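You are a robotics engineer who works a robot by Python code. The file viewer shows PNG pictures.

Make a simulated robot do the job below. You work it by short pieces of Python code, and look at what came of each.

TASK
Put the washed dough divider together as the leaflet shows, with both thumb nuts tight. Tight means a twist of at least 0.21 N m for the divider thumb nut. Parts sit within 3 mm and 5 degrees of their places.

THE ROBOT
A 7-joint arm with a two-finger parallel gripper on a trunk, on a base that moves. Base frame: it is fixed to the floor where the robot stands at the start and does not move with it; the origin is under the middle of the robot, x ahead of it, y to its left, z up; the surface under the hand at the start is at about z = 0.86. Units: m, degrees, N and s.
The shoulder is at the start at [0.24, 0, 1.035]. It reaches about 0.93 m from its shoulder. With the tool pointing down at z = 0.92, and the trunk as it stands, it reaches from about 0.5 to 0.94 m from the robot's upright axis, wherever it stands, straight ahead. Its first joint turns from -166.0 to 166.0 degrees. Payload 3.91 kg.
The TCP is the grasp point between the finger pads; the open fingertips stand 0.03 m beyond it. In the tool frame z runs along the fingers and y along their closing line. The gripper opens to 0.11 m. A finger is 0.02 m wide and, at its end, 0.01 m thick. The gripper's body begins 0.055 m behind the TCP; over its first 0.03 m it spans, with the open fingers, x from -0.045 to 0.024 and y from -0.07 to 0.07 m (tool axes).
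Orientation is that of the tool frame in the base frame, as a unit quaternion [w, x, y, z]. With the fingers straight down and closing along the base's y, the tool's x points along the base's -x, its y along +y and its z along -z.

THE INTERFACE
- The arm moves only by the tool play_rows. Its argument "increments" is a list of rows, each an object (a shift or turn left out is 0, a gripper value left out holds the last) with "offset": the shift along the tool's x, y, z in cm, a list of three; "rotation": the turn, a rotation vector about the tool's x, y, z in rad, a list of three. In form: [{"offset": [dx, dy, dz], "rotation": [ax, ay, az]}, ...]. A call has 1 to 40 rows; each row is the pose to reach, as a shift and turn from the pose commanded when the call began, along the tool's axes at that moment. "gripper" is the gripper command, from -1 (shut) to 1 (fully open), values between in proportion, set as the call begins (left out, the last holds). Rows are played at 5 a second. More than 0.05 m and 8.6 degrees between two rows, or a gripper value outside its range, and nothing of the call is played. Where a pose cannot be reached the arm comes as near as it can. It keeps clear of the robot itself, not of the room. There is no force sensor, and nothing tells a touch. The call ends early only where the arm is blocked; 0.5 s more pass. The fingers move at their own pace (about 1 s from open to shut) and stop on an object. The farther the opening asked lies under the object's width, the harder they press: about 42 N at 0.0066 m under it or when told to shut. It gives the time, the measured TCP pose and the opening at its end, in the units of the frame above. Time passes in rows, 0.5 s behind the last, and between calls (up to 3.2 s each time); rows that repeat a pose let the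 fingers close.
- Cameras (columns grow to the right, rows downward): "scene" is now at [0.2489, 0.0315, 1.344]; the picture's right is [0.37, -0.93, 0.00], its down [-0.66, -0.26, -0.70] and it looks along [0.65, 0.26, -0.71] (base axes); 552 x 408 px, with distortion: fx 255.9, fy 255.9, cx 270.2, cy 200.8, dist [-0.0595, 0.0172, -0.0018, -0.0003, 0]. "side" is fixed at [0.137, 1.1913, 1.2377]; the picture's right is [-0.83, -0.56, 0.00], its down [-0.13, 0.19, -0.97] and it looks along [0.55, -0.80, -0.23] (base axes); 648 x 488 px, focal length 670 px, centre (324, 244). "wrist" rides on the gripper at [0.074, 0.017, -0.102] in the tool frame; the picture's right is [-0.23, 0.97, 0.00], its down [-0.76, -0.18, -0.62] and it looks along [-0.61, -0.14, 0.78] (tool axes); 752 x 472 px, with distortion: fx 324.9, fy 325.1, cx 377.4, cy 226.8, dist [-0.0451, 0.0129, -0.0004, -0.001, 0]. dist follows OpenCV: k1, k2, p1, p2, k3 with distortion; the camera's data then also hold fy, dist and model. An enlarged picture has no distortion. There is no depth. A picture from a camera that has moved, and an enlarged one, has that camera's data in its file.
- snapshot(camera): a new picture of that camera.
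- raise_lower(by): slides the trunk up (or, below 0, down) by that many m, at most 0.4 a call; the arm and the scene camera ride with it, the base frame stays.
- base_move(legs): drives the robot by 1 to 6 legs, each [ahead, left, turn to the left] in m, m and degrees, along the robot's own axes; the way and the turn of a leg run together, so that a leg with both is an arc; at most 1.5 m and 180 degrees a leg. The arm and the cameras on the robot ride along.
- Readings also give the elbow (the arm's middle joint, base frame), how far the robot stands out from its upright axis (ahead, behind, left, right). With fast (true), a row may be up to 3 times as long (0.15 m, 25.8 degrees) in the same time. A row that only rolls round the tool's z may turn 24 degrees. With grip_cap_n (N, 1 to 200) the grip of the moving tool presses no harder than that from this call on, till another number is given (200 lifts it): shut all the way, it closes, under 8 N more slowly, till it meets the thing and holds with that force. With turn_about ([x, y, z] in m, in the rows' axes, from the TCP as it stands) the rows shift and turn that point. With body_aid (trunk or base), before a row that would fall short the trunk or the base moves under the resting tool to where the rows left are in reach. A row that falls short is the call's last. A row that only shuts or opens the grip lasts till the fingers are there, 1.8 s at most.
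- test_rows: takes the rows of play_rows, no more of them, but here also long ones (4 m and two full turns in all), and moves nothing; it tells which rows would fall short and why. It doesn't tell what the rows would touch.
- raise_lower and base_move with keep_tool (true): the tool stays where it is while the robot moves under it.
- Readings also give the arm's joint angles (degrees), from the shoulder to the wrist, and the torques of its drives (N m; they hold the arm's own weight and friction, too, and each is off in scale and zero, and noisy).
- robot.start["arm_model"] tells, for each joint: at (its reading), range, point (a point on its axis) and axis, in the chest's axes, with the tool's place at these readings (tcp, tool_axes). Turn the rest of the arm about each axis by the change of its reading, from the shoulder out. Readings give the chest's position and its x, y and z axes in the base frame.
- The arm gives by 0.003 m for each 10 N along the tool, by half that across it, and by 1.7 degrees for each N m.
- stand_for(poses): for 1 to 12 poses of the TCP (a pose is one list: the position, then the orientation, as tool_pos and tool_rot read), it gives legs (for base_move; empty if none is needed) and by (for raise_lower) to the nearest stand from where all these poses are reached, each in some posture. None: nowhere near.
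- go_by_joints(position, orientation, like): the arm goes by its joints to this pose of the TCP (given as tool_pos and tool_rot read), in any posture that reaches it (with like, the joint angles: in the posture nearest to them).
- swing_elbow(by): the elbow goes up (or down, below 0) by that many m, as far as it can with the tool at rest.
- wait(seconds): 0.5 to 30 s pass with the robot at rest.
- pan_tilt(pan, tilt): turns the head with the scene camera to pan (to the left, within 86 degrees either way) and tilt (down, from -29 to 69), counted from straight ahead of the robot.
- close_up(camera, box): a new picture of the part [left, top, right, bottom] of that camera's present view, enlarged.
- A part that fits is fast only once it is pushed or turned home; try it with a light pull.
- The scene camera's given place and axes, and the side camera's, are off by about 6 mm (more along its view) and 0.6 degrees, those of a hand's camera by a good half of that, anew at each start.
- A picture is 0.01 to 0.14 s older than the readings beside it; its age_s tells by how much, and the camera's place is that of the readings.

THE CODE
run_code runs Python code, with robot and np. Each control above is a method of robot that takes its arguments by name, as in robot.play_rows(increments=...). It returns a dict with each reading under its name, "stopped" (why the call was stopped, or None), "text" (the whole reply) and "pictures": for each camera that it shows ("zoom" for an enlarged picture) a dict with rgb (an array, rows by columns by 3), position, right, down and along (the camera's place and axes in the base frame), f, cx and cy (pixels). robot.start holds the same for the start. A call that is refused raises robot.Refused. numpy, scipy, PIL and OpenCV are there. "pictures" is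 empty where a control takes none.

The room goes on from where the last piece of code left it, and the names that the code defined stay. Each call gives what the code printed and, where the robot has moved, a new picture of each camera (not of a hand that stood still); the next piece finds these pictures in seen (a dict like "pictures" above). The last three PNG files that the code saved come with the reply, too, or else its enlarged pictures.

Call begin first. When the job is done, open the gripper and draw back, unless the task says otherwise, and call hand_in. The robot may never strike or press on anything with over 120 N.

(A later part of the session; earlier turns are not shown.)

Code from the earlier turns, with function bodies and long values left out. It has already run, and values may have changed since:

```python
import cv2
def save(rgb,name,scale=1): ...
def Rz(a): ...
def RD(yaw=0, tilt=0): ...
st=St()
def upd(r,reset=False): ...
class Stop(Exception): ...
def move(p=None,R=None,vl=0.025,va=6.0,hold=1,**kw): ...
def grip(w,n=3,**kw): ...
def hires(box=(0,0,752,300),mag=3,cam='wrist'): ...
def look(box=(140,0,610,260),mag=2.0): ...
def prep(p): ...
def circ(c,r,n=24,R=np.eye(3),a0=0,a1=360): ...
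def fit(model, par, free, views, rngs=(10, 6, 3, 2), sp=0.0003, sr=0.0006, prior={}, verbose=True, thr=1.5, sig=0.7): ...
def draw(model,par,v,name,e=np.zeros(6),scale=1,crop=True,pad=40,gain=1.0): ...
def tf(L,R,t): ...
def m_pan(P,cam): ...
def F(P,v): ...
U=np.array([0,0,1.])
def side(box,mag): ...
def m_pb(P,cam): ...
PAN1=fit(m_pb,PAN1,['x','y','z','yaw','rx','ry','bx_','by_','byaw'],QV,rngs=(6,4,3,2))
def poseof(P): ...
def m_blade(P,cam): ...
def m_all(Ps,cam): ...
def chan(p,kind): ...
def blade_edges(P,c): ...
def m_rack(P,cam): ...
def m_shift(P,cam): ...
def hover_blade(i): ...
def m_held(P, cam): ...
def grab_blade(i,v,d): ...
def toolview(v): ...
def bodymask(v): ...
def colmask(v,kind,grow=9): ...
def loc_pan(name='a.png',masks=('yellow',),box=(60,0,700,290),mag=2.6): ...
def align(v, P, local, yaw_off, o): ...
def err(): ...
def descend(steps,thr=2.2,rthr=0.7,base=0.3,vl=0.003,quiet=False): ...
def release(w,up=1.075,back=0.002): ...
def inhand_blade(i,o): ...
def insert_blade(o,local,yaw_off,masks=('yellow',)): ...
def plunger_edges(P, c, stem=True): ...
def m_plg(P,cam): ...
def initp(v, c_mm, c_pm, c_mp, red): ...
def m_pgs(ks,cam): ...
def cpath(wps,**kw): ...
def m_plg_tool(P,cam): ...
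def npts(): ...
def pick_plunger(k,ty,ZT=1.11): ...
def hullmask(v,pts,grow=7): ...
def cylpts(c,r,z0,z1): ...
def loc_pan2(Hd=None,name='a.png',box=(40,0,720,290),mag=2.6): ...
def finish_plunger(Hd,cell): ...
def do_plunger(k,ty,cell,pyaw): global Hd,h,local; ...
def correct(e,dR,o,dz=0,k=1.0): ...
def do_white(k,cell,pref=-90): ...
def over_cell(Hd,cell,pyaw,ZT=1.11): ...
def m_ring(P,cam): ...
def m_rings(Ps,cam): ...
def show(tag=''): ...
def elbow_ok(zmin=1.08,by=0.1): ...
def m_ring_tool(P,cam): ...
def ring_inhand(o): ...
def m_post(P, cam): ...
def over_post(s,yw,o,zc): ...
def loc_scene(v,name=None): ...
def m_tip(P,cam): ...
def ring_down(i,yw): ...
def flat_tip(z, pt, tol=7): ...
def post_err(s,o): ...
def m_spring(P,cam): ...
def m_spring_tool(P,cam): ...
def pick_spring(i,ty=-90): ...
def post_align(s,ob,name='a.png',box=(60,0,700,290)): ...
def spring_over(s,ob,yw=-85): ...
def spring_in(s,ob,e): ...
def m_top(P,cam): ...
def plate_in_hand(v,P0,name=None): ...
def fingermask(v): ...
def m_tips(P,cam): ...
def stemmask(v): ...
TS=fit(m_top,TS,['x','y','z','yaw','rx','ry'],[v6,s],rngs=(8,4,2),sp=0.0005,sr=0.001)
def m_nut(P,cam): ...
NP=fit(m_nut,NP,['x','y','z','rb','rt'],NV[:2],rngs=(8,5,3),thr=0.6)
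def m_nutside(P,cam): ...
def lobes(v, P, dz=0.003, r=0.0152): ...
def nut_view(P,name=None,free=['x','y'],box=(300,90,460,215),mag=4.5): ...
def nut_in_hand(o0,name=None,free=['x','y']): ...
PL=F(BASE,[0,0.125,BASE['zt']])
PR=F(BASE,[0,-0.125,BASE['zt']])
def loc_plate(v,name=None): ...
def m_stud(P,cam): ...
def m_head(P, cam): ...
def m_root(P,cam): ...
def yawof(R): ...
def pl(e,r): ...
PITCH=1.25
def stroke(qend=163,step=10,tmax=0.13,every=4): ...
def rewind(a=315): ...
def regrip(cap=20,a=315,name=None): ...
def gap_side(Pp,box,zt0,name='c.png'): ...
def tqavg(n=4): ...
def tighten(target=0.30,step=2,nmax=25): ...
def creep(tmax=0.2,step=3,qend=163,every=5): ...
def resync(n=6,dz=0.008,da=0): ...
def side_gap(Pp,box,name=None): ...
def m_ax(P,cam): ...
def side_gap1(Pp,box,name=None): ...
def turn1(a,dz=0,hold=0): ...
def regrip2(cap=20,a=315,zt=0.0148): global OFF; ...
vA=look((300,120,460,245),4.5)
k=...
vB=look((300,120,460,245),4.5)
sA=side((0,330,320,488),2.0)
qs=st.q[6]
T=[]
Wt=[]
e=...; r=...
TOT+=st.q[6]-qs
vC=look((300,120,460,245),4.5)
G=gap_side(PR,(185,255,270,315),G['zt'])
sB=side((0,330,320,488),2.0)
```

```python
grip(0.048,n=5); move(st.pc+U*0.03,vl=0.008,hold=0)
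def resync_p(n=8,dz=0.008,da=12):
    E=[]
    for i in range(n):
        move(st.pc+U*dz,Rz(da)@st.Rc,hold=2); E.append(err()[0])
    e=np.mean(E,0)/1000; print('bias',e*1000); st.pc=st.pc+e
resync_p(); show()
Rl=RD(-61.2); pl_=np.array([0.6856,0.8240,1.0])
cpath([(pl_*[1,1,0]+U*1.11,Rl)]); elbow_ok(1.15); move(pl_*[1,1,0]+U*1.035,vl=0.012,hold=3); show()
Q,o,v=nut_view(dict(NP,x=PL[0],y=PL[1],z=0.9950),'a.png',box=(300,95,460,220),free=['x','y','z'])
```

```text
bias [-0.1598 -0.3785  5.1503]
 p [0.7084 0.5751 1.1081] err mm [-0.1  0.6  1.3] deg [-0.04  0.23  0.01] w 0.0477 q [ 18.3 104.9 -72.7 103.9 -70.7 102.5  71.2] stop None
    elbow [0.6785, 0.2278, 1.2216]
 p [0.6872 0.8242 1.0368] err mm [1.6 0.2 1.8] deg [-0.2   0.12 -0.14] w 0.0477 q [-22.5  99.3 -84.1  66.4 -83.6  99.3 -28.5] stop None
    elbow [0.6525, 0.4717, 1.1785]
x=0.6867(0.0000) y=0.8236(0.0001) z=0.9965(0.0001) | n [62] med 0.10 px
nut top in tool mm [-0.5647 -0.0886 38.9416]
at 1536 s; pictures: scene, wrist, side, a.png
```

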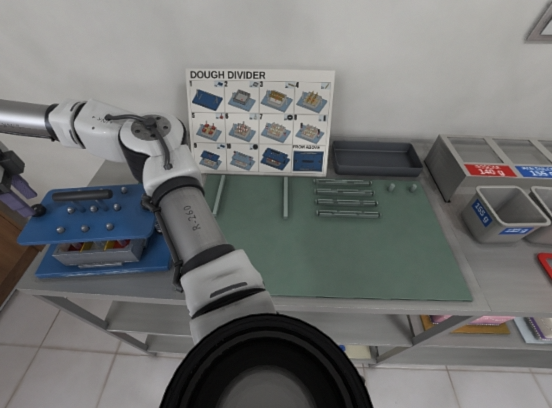

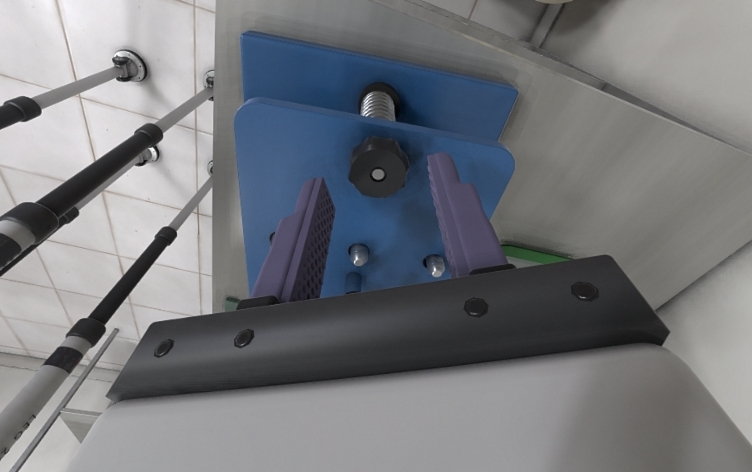

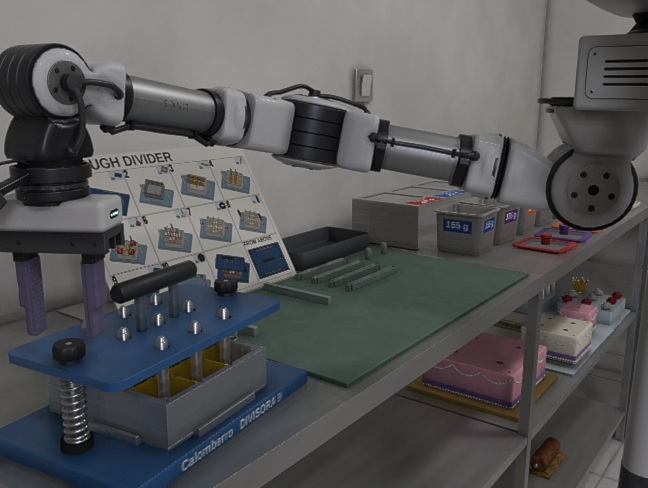

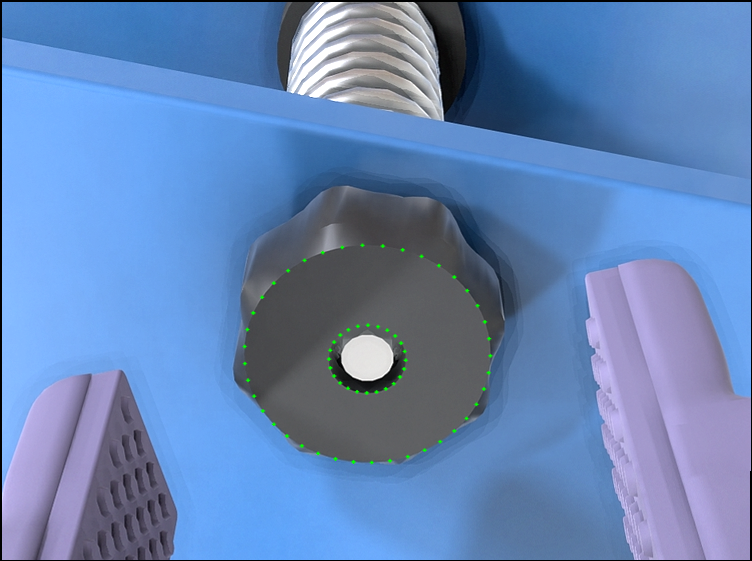

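```python
d=o-[0.0001,0.0003,0.0160]; move(st.pc+st.Rc@(d*[0.6,0.6,1]),vl=0.005,hold=3)
o,P=nut_in_hand([0,0.0003,0.016],None,['x','y','z']); print(o*1000)
if np.hypot(o[0],o[1]-0.0003)>0.0015: raise Stop('off centre')
OFF=np.array([o[0]-0.0001,0,0])
grip(0.034,n=3,grip_cap_n=200); grip(0.0,n=6); pl(*err()); vA=look((300,120,460,245),4.5)
T=[]
for i in range(18):
    e,r=turn1(1.5 if i<2 else 3); T.append(st.tq[6]); pl(e,r)
    if np.mean(T[-2:])>0.51 or T[-1]>0.58 or np.abs(r[:2]).max()>0.8: break
vC=look((300,120,460,245),4.5); save(np.clip(np.hstack([vA['rgb'],vC['rgb']])*1.6,0,255).astype(np.uint8),'a.png')
G=gap_side(PL,(20,320,130,385),0.9933)
```

```text
x=0.0001(0.0001) y=0.0004(0.0000) z=0.0159(0.0001) | n [63] med 0.13 px
[ 0.1395  0.4433 15.9041]
q7 -27.9 zc 1.0121 z 1.0122 e(0.0 -0.1 0.1) r(-0.20 0.12 0.02) t7 0.00 w 0.0277
q7 -27.2 zc 1.0121 z 1.0122 e(0.0 -0.1 0.1) r(-0.20 0.12 0.60) t7 0.38 w 0.0277
q7 -25.9 zc 1.0121 z 1.0122 e(0.0 -0.1 0.1) r(-0.13 0.22 0.86) t7 0.32 w 0.0277
q7 -22.8 zc 1.0121 z 1.0122 e(0.0 -0.1 0.1) r(-0.19 0.13 0.71) t7 0.47 w 0.0277
q7 -19.9 zc 1.0121 z 1.0122 e(0.0 -0.1 0.1) r(-0.09 0.07 0.82) t7 0.46 w 0.0277
q7 -16.8 zc 1.0121 z 1.0122 e(0.0 -0.2 0.1) r(-0.18 0.14 0.77) t7 0.40 w 0.0277
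q7 -14.2 zc 1.0121 z 1.0122 e(0.0 -0.2 0.1) r(-0.20 0.30 1.15) t7 0.44 w 0.0277
q7 -10.9 zc 1.0121 z 1.0121 e(0.0 -0.2 0.0) r(-0.19 0.31 0.81) t7 0.51 w 0.0277
q7 -7.9 zc 1.0121 z 1.0121 e(0.0 -0.2 0.0) r(-0.10 0.24 0.87) t7 0.41 w 0.0277
q7 -4.6 zc 1.0121 z 1.0121 e(0.0 -0.2 0.0) r(-0.08 0.08 0.47) t7 0.31 w 0.0277
q7 -2.8 zc 1.0121 z 1.0121 e(-0.1 -0.1 0.0) r(-0.00 0.16 1.93) t7 0.94 w 0.0276
zt=0.9934(0.0000) h=0.0186(0.0000) | n [41] med 0.30 px
at 1547 s; pictures: scene, wrist, side, a.png, c.png
```

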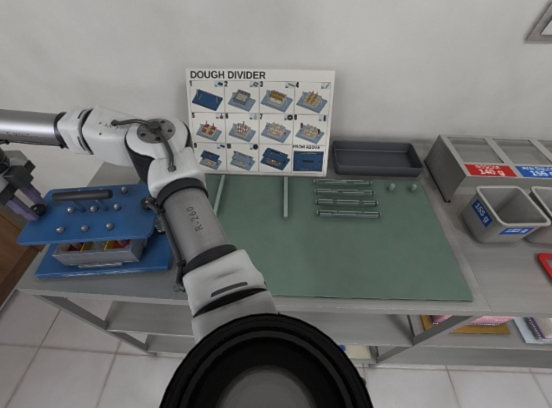

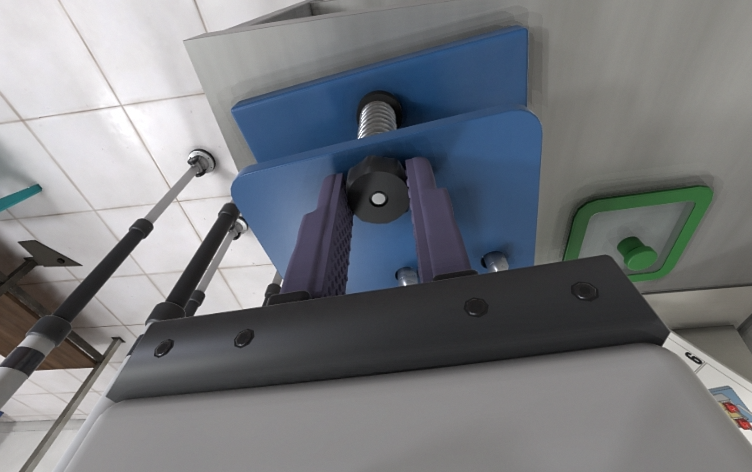

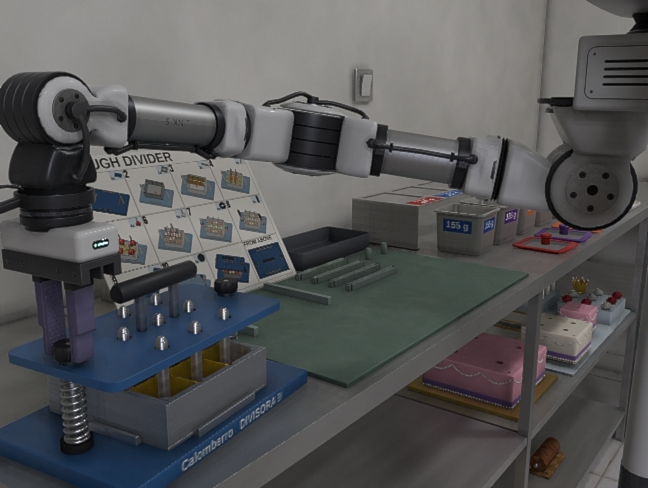

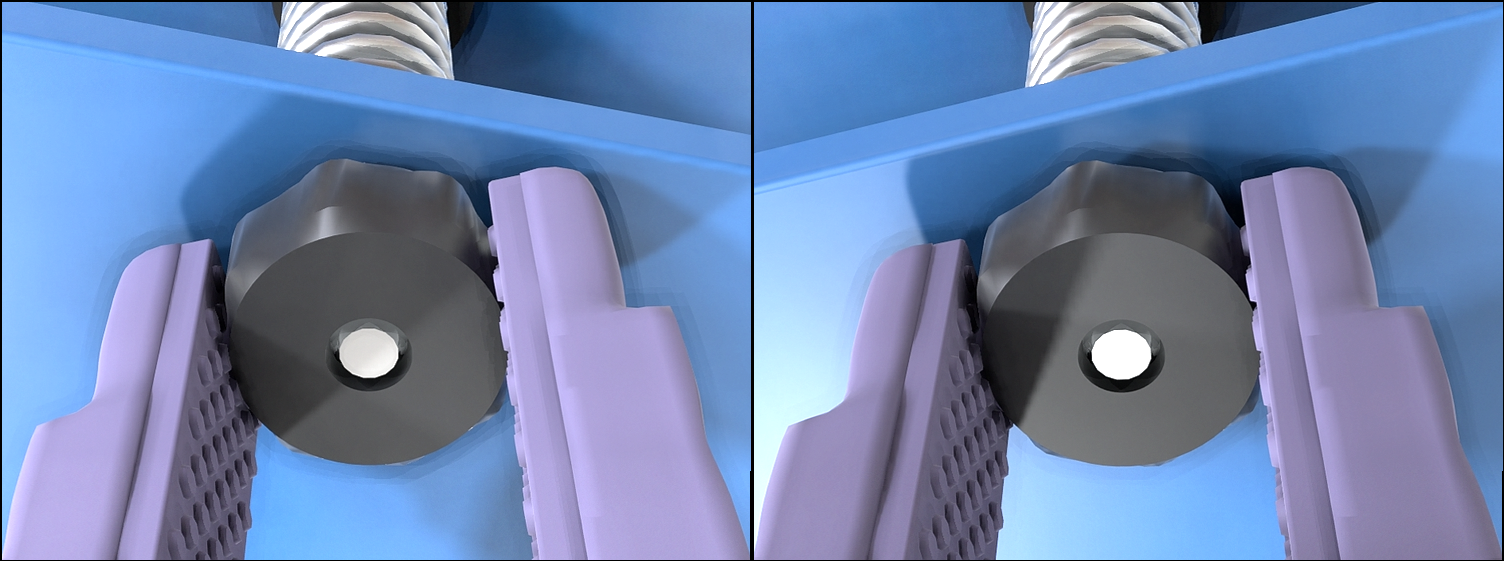

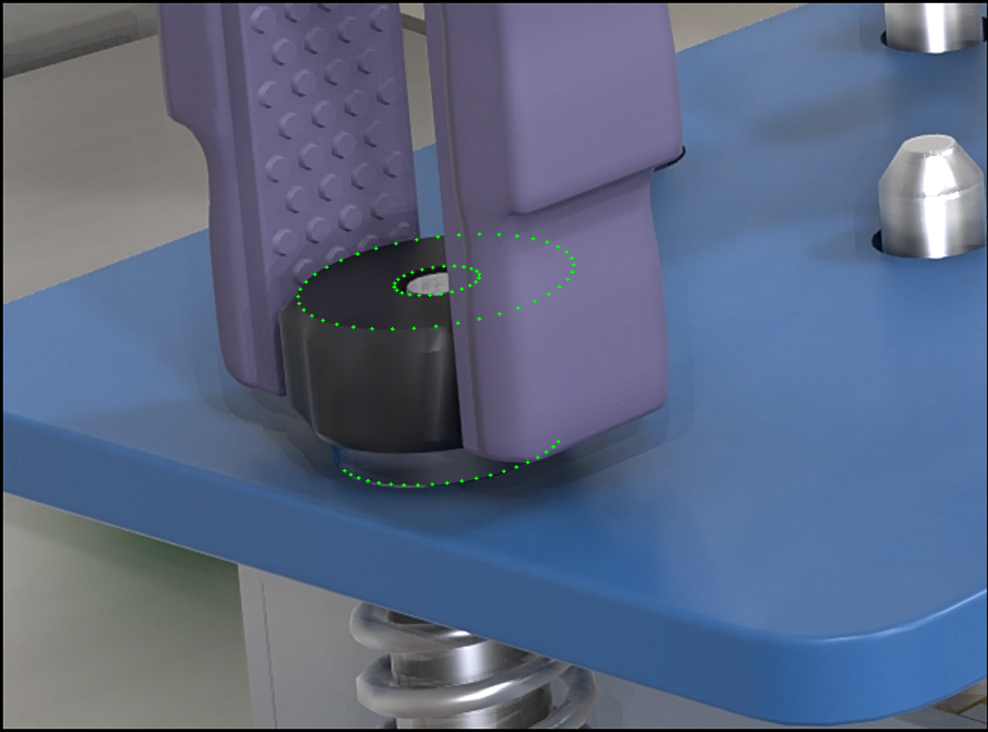

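```python
print(tqavg(6)); pl(*err())
q0=st.q[6]; e,r=turn1(1.2); pl(e,r); print(tqavg(4)); pl(*err())
```

```text
(np.float64(0.9083333333333333), [np.float64(0.94), np.float64(0.95), np.float64(0.95), np.float64(0.89), np.float64(0.92), np.float64(0.8)])
q7 -2.6 zc 1.0121 z 1.0121 e(-0.1 -0.1 0.0) r(-0.00 0.16 1.52) t7 0.80 w 0.0276
q7 -1.6 zc 1.0121 z 1.0121 e(-0.1 -0.0 0.0) r(0.16 0.16 1.83) t7 0.82 w 0.0280
(np.float64(0.825), [np.float64(0.82), np.float64(0.81), np.float64(0.83), np.float64(0.84)])
q7 -1.1 zc 1.0121 z 1.0121 e(0.0 -0.0 0.0) r(0.08 0.24 1.34) t7 0.84 w 0.0280
at 1551 s; pictures: scene, wrist, side
```

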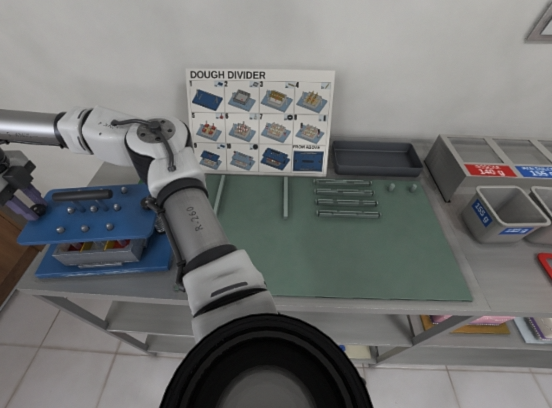

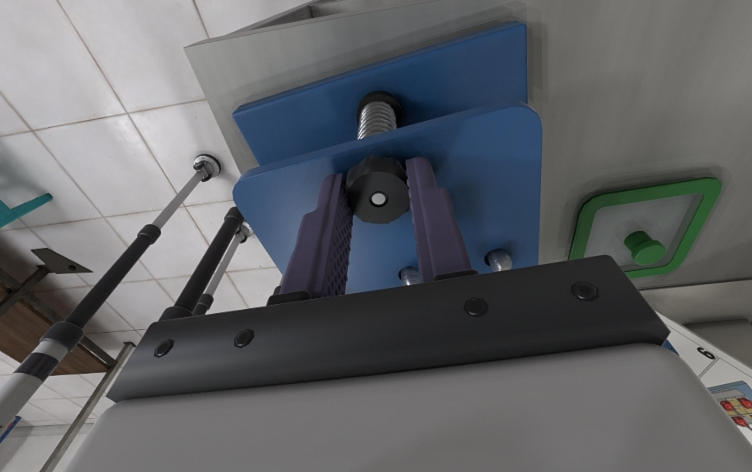

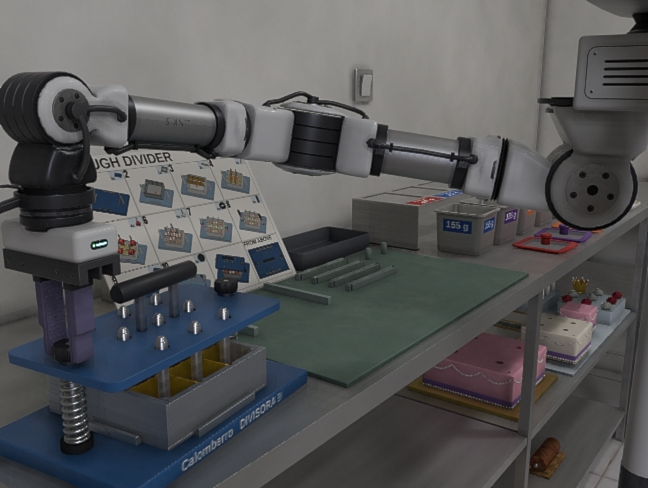

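```python
e,r=turn1(-1.3); pl(e,r)
grip(0.048,n=5); move(st.pc+U*0.03,vl=0.008,hold=0)
vL=look((300,95,460,220),4.5); yL=yawof(st.Rc)
resync_p(6,0.011,0); show()
yR=(yawof(vB['Rc'])-33+180+180)%360-180; print('yaw',yR)
pr_=np.array([0.7082,0.5748,0])
cpath([(pr_+U*1.11,RD(yR))]); elbow_ok(1.15); move(pr_+U*1.035,vl=0.012,hold=3); show()
Q,o,v=nut_view(dict(NP,x=PR[0],y=PR[1],z=0.9960),None,box=(300,95,460,220),free=['x','y','z'])
if np.hypot(o[0],o[1])>0.003: raise Stop('off')
d=o-[0.0001,0.0003,0.0160]; move(st.pc+st.Rc@(d*[0.6,0.6,1]),vl=0.005,hold=3)
o,P=nut_in_hand([0,0.0003,0.016],'a.png',['x','y','z']); print(o*1000)
```

```text
q7 -1.2 zc 1.0121 z 1.0121 e(0.0 -0.0 0.0) r(-0.00 0.16 0.04) t7 0.06 w 0.0280
bias [ 0.3799 -0.7333  0.9583]
 p [0.6849 0.8242 1.1091] err mm [-1.   1.4  0.1] deg [-0.    0.16 -0.28] w 0.0479 q [-24.6 105.1 -81.2  60.7 -80.6 104.8  -3.7] stop None
    elbow [0.6374, 0.4777, 1.2171]
yaw -76.89999999999992
 p [0.707  0.5767 1.0343] err mm [-1.2  1.9 -0.7] deg [ 0.14  0.18 -0.19] w 0.0479 q [ 19.5 101.1 -80.1 109.  -76.   95.5 -11.6] stop None
    elbow [0.6836, 0.2179, 1.1966]
x=0.7083(0.0000) y=0.5751(0.0001) z=0.9967(0.0001) | n [59] med 0.08 px
nut top in tool mm [-1.2706  0.6492 37.8895]
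x=-0.0002(0.0001) y=0.0005(0.0000) z=0.0165(0.0001) | n [60] med 0.09 px
[-0.235   0.5422 16.5153]
at 1568 s; pictures: scene, wrist, side, a.png
```

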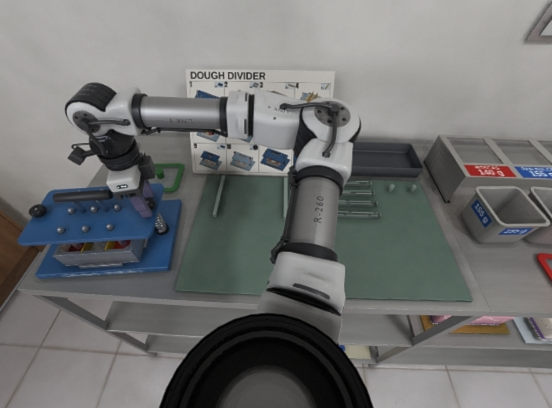

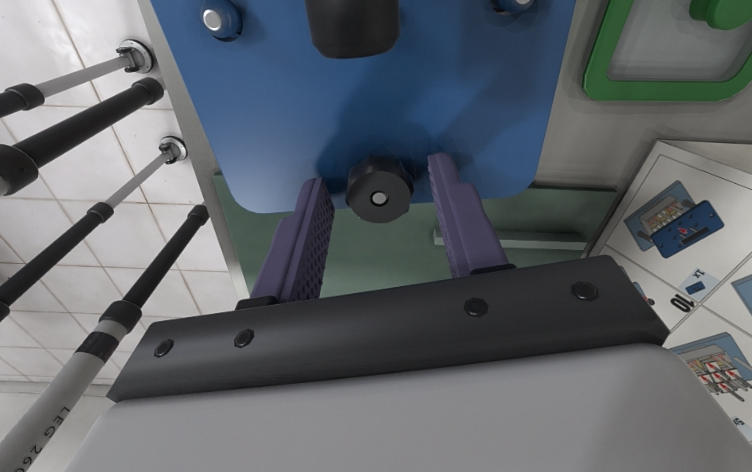

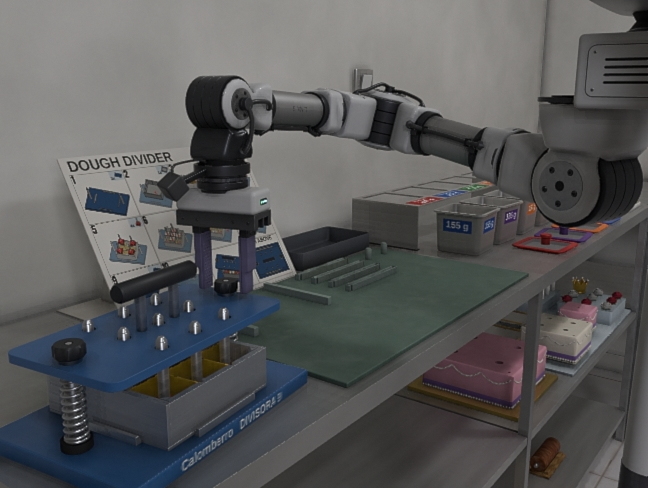

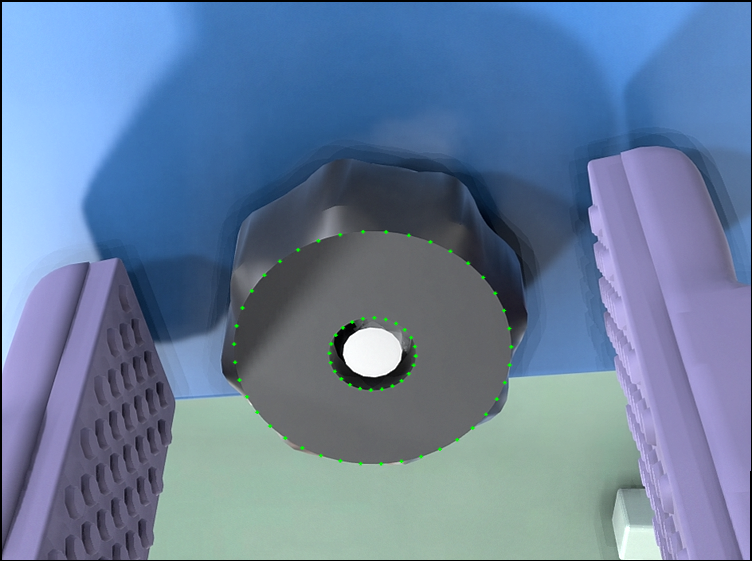

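```python
OFF=np.array([o[0]-0.0001,0,0])
grip(0.034,n=3,grip_cap_n=200); grip(0.0,n=6); pl(*err()); vA=look((300,120,460,245),4.5); qs=st.q[6]
for i in range(45):
    e,r=turn1(1.5); t=st.tq[6]; print('q7 %.1f twist %.2f t7 %.2f w %.4f'%(st.q[6],r[2],t,st.w))
    if t>0.68:
        m,T=tqavg(5); print('   hold',np.round(T,2))
        if np.mean(T[-2:])>0.6: print('firm stop'); break
    if st.w>0.0288 or np.abs(r[:2]).max()>0.8: print('slipping or leaning'); break
print('turned',st.q[6]-qs)
vC=look((300,120,460,245),4.5); save(np.clip(np.hstack([vA['rgb'],vC['rgb']])*1.6,0,255).astype(np.uint8),'a.png')
G=gap_side(PR,(185,255,270,315),0.9941)
```

```text
q7 -11.4 zc 1.0131 z 1.0121 e(-0.6 0.8 -1.0) r(0.16 0.02 -0.19) t7 -0.10 w 0.0278
q7 -10.8 twist 0.90 t7 0.52 w 0.0278
q7 -9.8 twist 1.35 t7 0.57 w 0.0278
q7 -8.0 twist 1.06 t7 0.53 w 0.0278
q7 -6.9 twist 1.50 t7 0.79 w 0.0278
   hold [0.79 0.79 0.81 0.74 0.67]
firm stop
turned 4.6000000000000005
zt=0.9942(0.0000) h=0.0187(0.0001) | n [68] med 0.31 px
at 1575 s; pictures: scene, wrist, side, a.png, c.png
```

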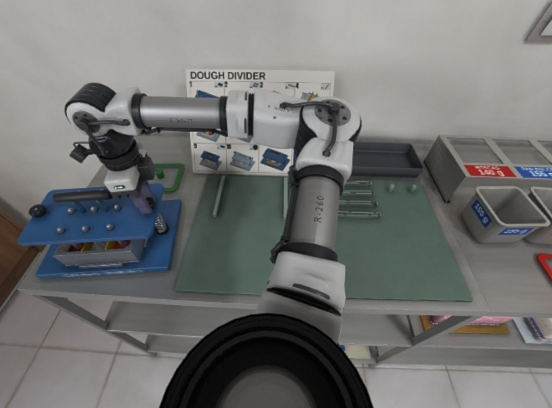

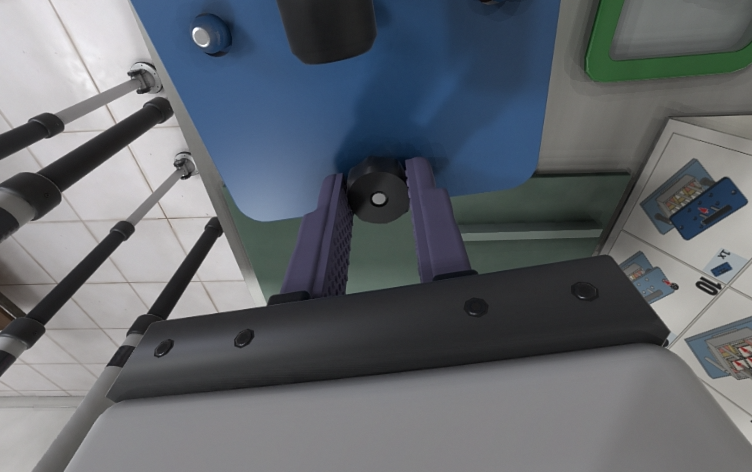

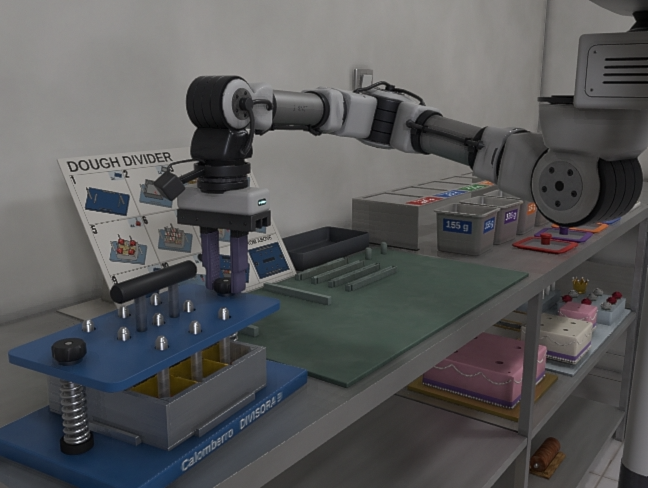

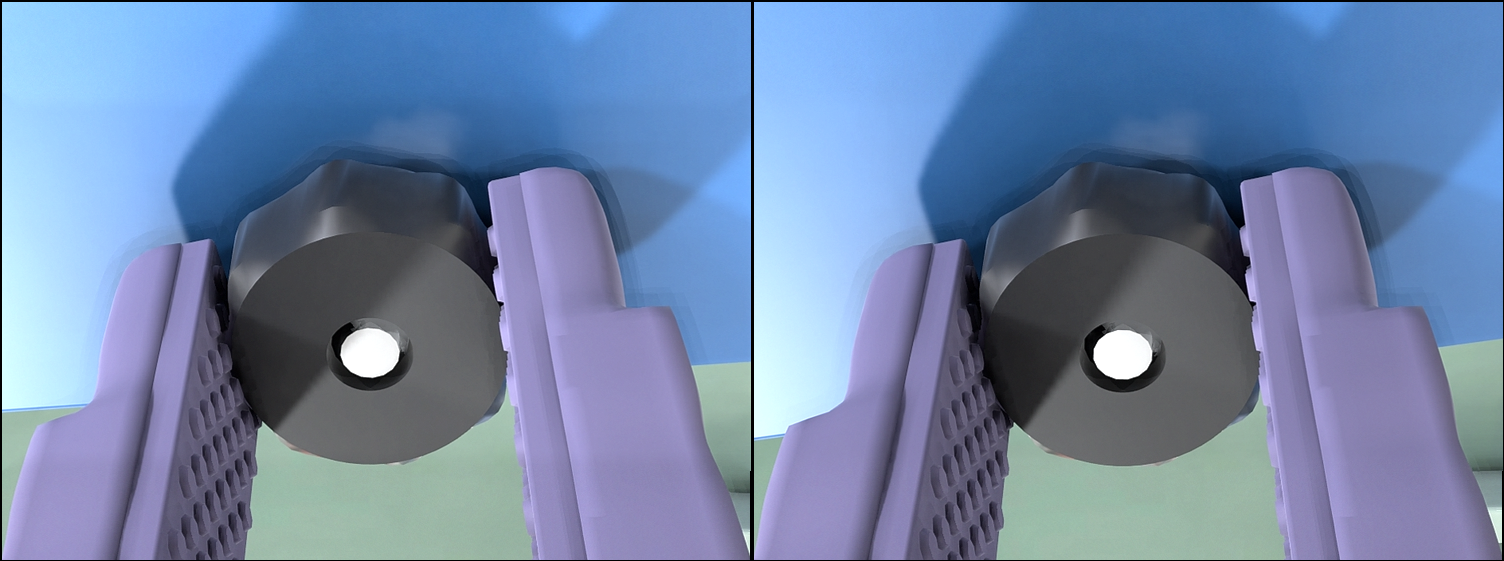

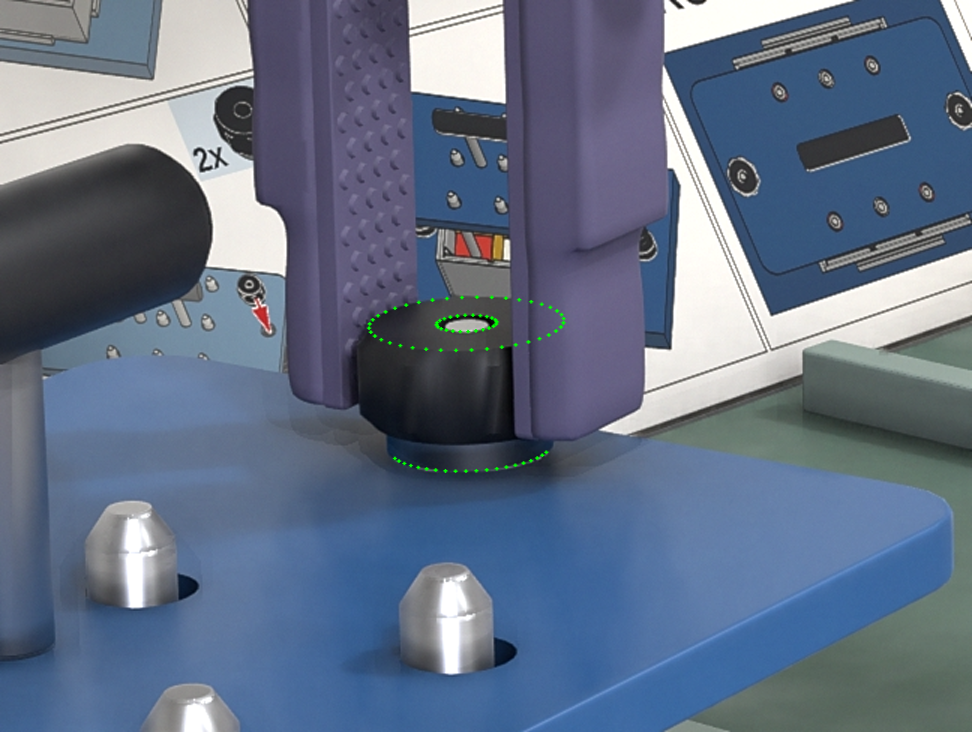

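```python
e,r=turn1(1.0); pl(e,r); m,T=tqavg(4); print(np.round(T,2)); e,r=err(); pl(e,r)
vD=look((300,120,460,245),4.5); save(np.clip(np.hstack([vC['rgb'],vD['rgb']])*1.6,0,255).astype(np.uint8),'a.png')
if np.mean(T[-2:])>0.6:
    e,r=turn1(-min(1.4,(np.mean(T[-2:])+0.05)*1.7)); pl(e,r)
    grip(0.048,n=5); move(st.pc+U*0.03,vl=0.008,hold=0); resync_p(6,0.012,0); show()
```

```text
q7 -6.3 zc 1.0131 z 1.0121 e(-0.7 1.0 -1.0) r(0.00 0.00 1.93) t7 0.91 w 0.0276
[0.91 0.95 0.82 0.78]
q7 -6.1 zc 1.0131 z 1.0121 e(-0.7 1.0 -1.0) r(0.01 -0.16 1.77) t7 0.78 w 0.0276
q7 -6.2 zc 1.0131 z 1.0121 e(-0.7 1.0 -1.0) r(0.25 -0.06 0.37) t7 0.35 w 0.0276
bias [-1.3227  0.6976 -1.0938]
 p [0.7061 0.5739 1.1127] err mm [-1.2 -0.9 -1.3] deg [ 0.06  0.25 -0.12] w 0.0478 q [ 18.9 107.4 -73.7 103.6 -68.5 100.8  -7.9] stop None
    elbow [0.6694, 0.2249, 1.2381]
at 1585 s; pictures: scene, wrist, side, a.png
```

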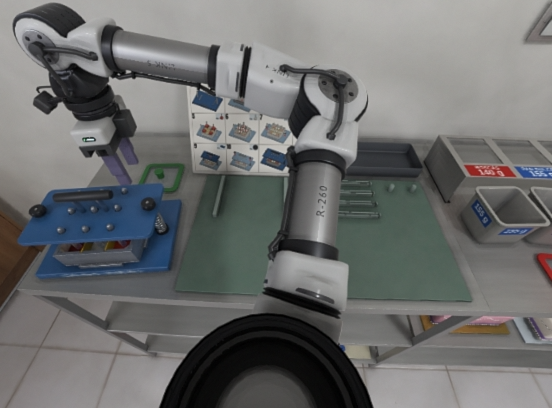

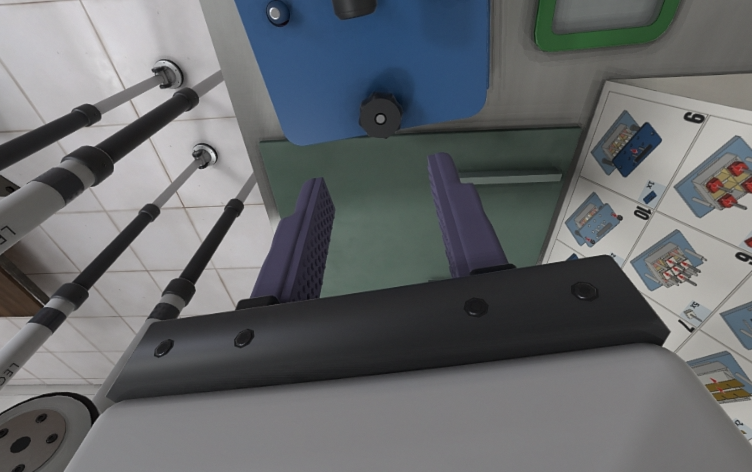

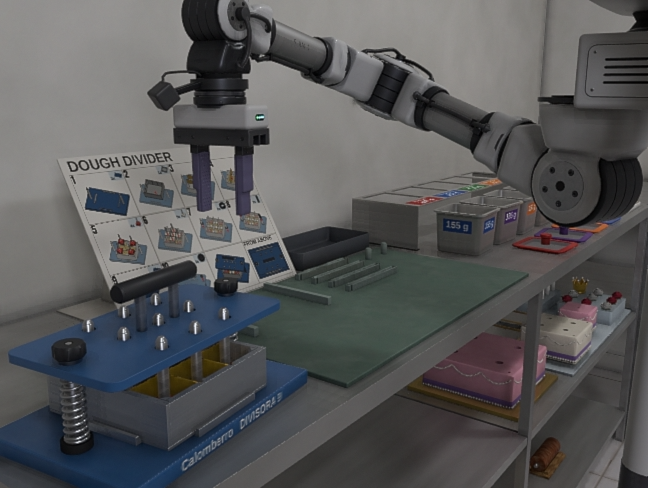

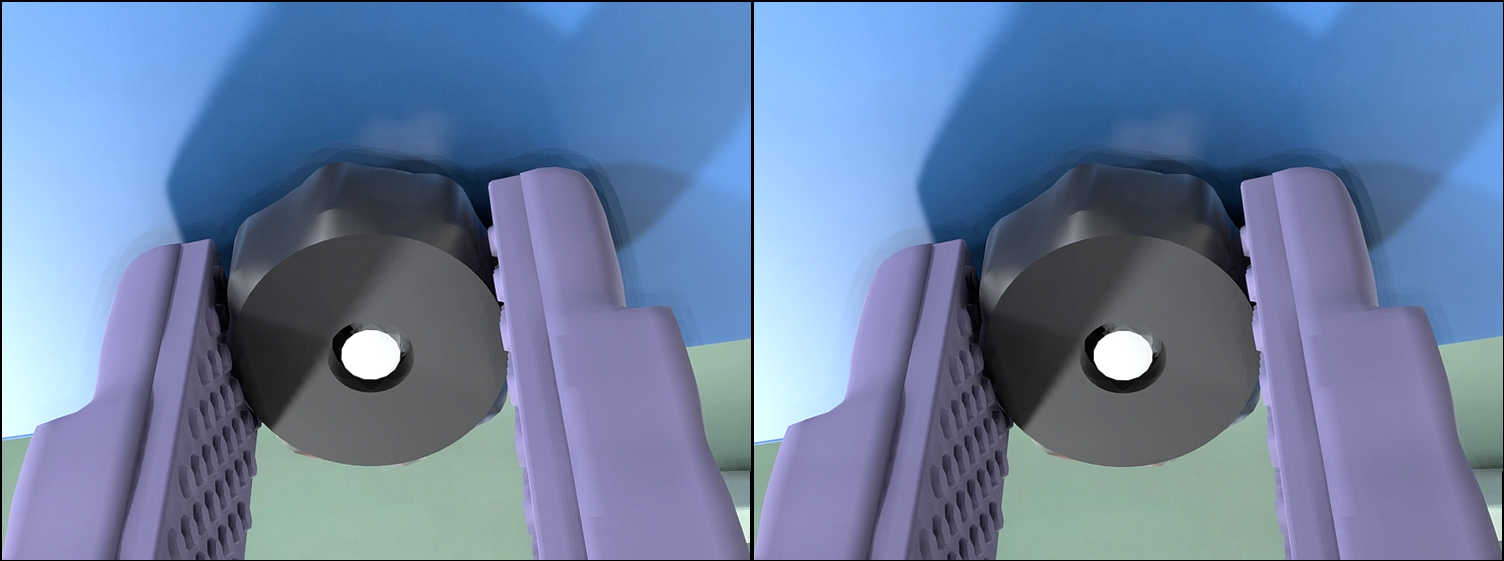

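```python
Rv=RD(5)
cpath([([0.70,0.60,1.16],RD(-40)),([0.655,0.70,1.16],Rv)],gripper=1.0,hold=3); elbow_ok(1.15); show()
v=fingermask(bodymask(look((120,0,650,260),2.4))); stemmask(v)
for P_ in(PL,PR): hullmask(v,cylpts(P_,0.017,0.976,0.997),3)
s=side((0,245,320,488),3); prep(s); stemmask(s)
for P_ in(PL,PR): hullmask(s,cylpts(P_,0.017,0.976,0.997),3)
TF=fit(m_top,TS,['x','y','z','yaw','rx','ry'],[v,s],rngs=(8,4,2),sp=0.0005,sr=0.001)
save(np.clip(v['rgb']*1.2,0,255).astype(np.uint8),'a.png')
def m_all(P,cam):
    d=np.array([P['dx'],P['dy'],P['dz']])
    return tf([circ(F(PAN1,[a*0.053,b*0.053,0.9885]),0.003,10) for a in(-1,0,1) for b in(-1,0,1)]+m_pan(PAN1,cam-d)[:8],np.eye(3),d)
draw(m_all,dict(dx=0,dy=0,dz=0),s,'b.png',crop=False,gain=1.4)
gap_side(PL,(20,320,130,385),0.9933,None); gap_side(PR,(185,255,270,315),0.9941,None)
c=hires((0,160,200,290),3,'scene'); save(c['rgb'],'c.png')
```

```text
p [0.655  0.6993 1.1611] err mm [ 0.  -0.7  1.1] deg [-0.13  0.34  0.04] w 0.1099 q [ -4.2 108.4 -71.8  87.9 -71.  108.  -86.6] stop None
    elbow [0.6737, 0.3615, 1.2433]
x=0.6967(0.0005) y=0.7000(0.0005) z=0.9761(0.0005) yaw=4.9061(0.0577) rx=-0.2357(0.0570) ry=0.0370(0.0553) | n [127, 125] med 0.30 px
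 cam dev mm [0.48 0.36 0.51] deg [0.03 0.05 0.03]
zt=0.9934(0.0000) h=0.0187(0.0000) | n [84] med 0.29 px
zt=0.9942(0.0000) h=0.0187(0.0001) | n [84] med 0.32 px
at 1590 s; pictures: scene, wrist, side, a.png, b.png, c.png
```

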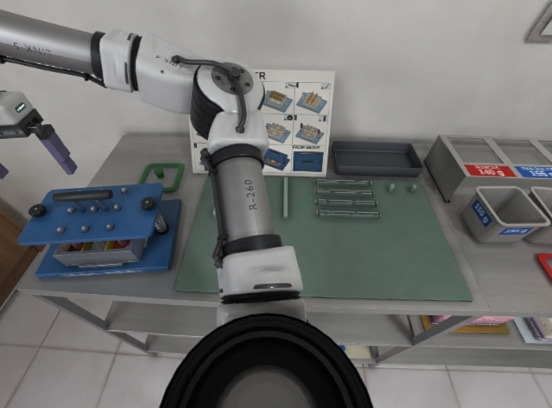

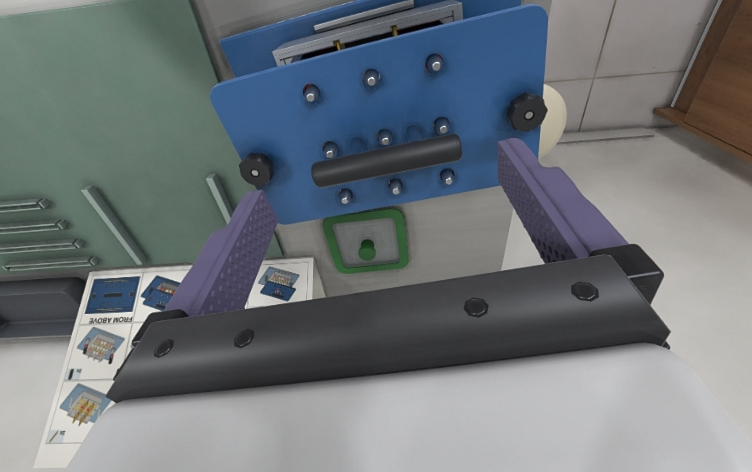

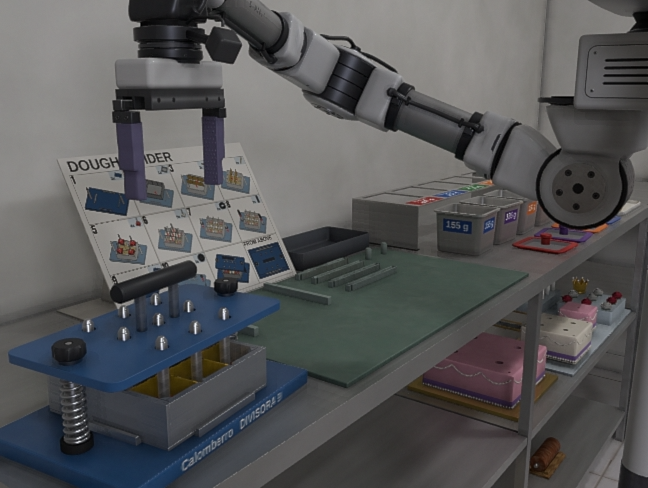

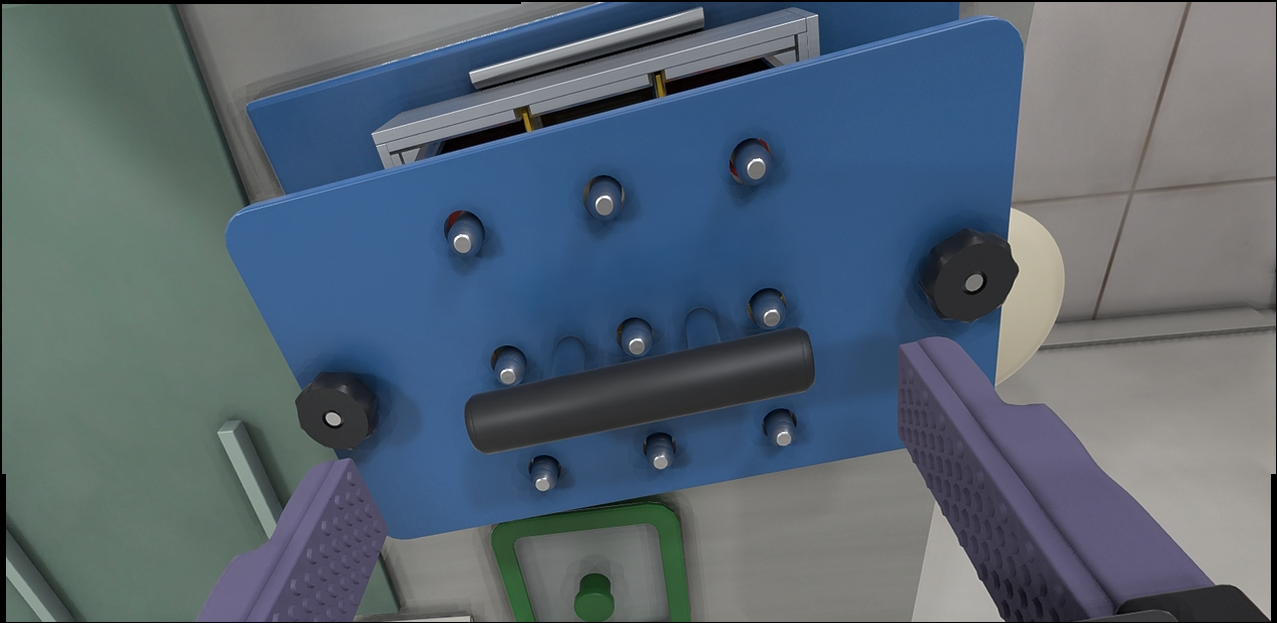

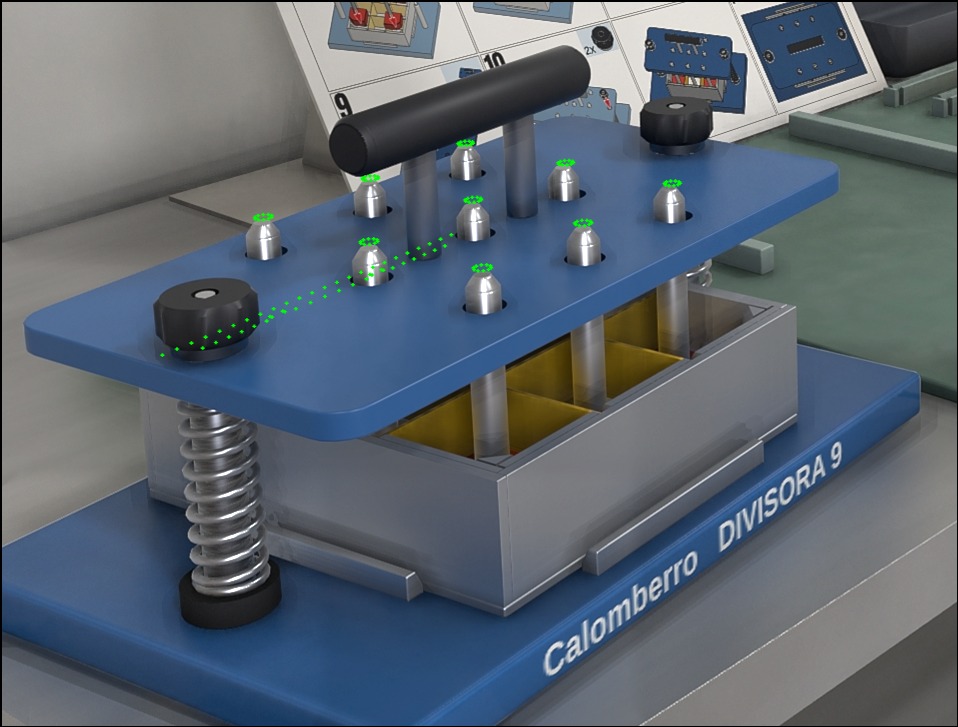

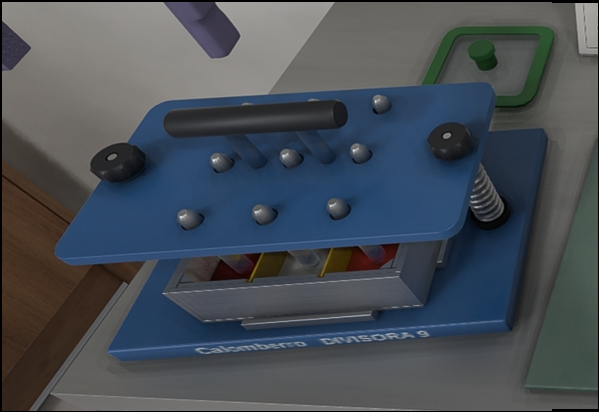

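```python
cpath([([0.66,0.35,1.17],RD(-30))],hold=2); show()
s0=side((0,245,320,488),2); upd(robot.wait(seconds=5)); s1=side((0,245,320,488),2)
d=cv2.GaussianBlur(s0['rgb'].astype(np.float32)-s1['rgb'].astype(np.float32),(0,0),1.5); print('largest change in 5 s:',np.abs(d).max())
gap_side(PL,(20,320,130,385),0.9933,None); gap_side(PR,(185,255,270,315),0.9941,None)
```

```text
p [0.6598 0.3506 1.1702] err mm [-0.2  0.6  0.2] deg [ 0.17  0.19 -0.02] w 0.1099 q [ 58.8 109.  -55.9 121.1 -54.5 106.5 -76.3] stop None
    elbow [0.537, 0.032, 1.2534]
largest change in 5 s: 1.7229941
zt=0.9934(0.0000) h=0.0187(0.0000) | n [84] med 0.27 px
zt=0.9942(0.0000) h=0.0187(0.0001) | n [84] med 0.32 px
at 1599 s; pictures: scene, wrist, side, 2233_zoom.png, 2234_zoom.png, 2235_zoom.png
```

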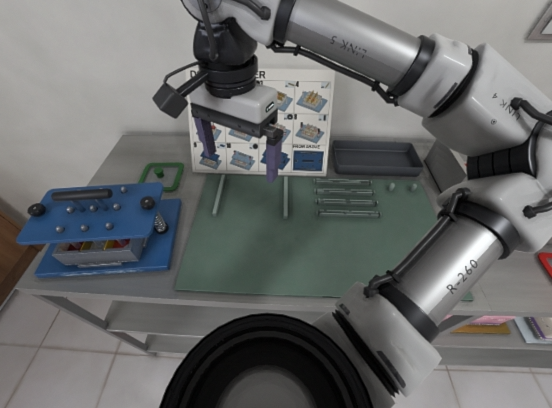

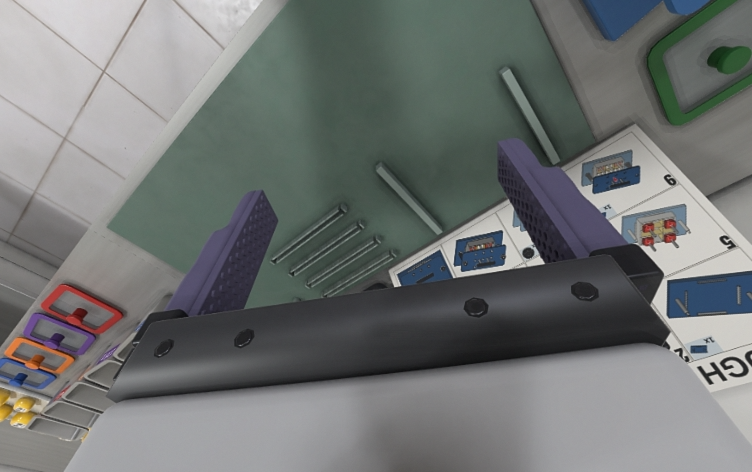

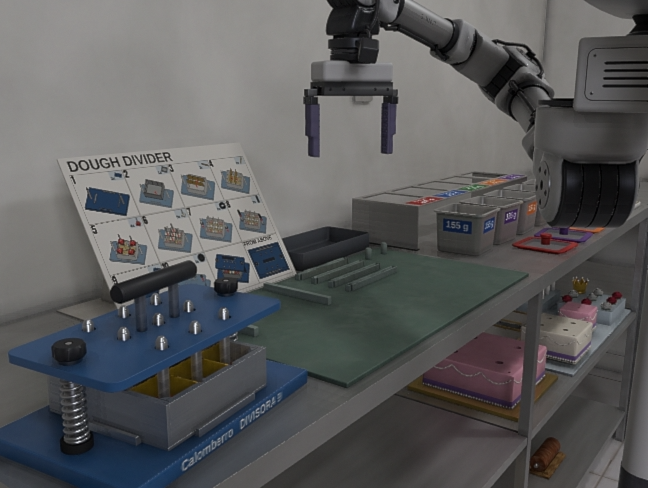

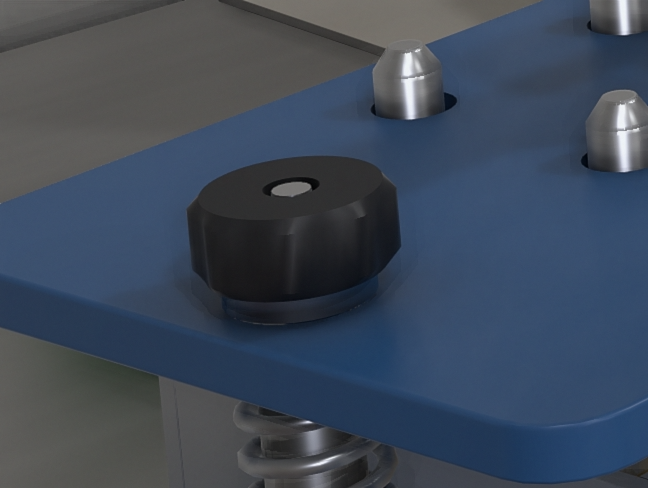

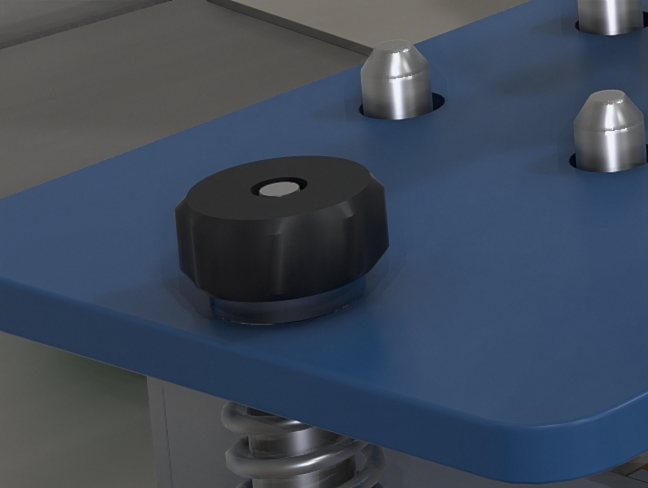

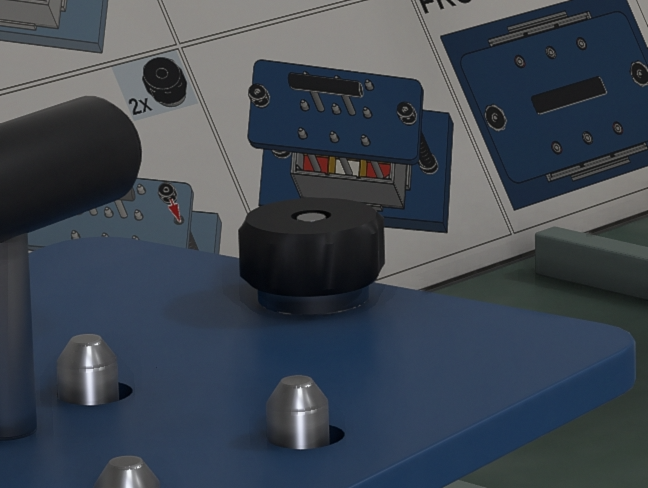

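Request:
hand_in()

```text
Handed in.
```

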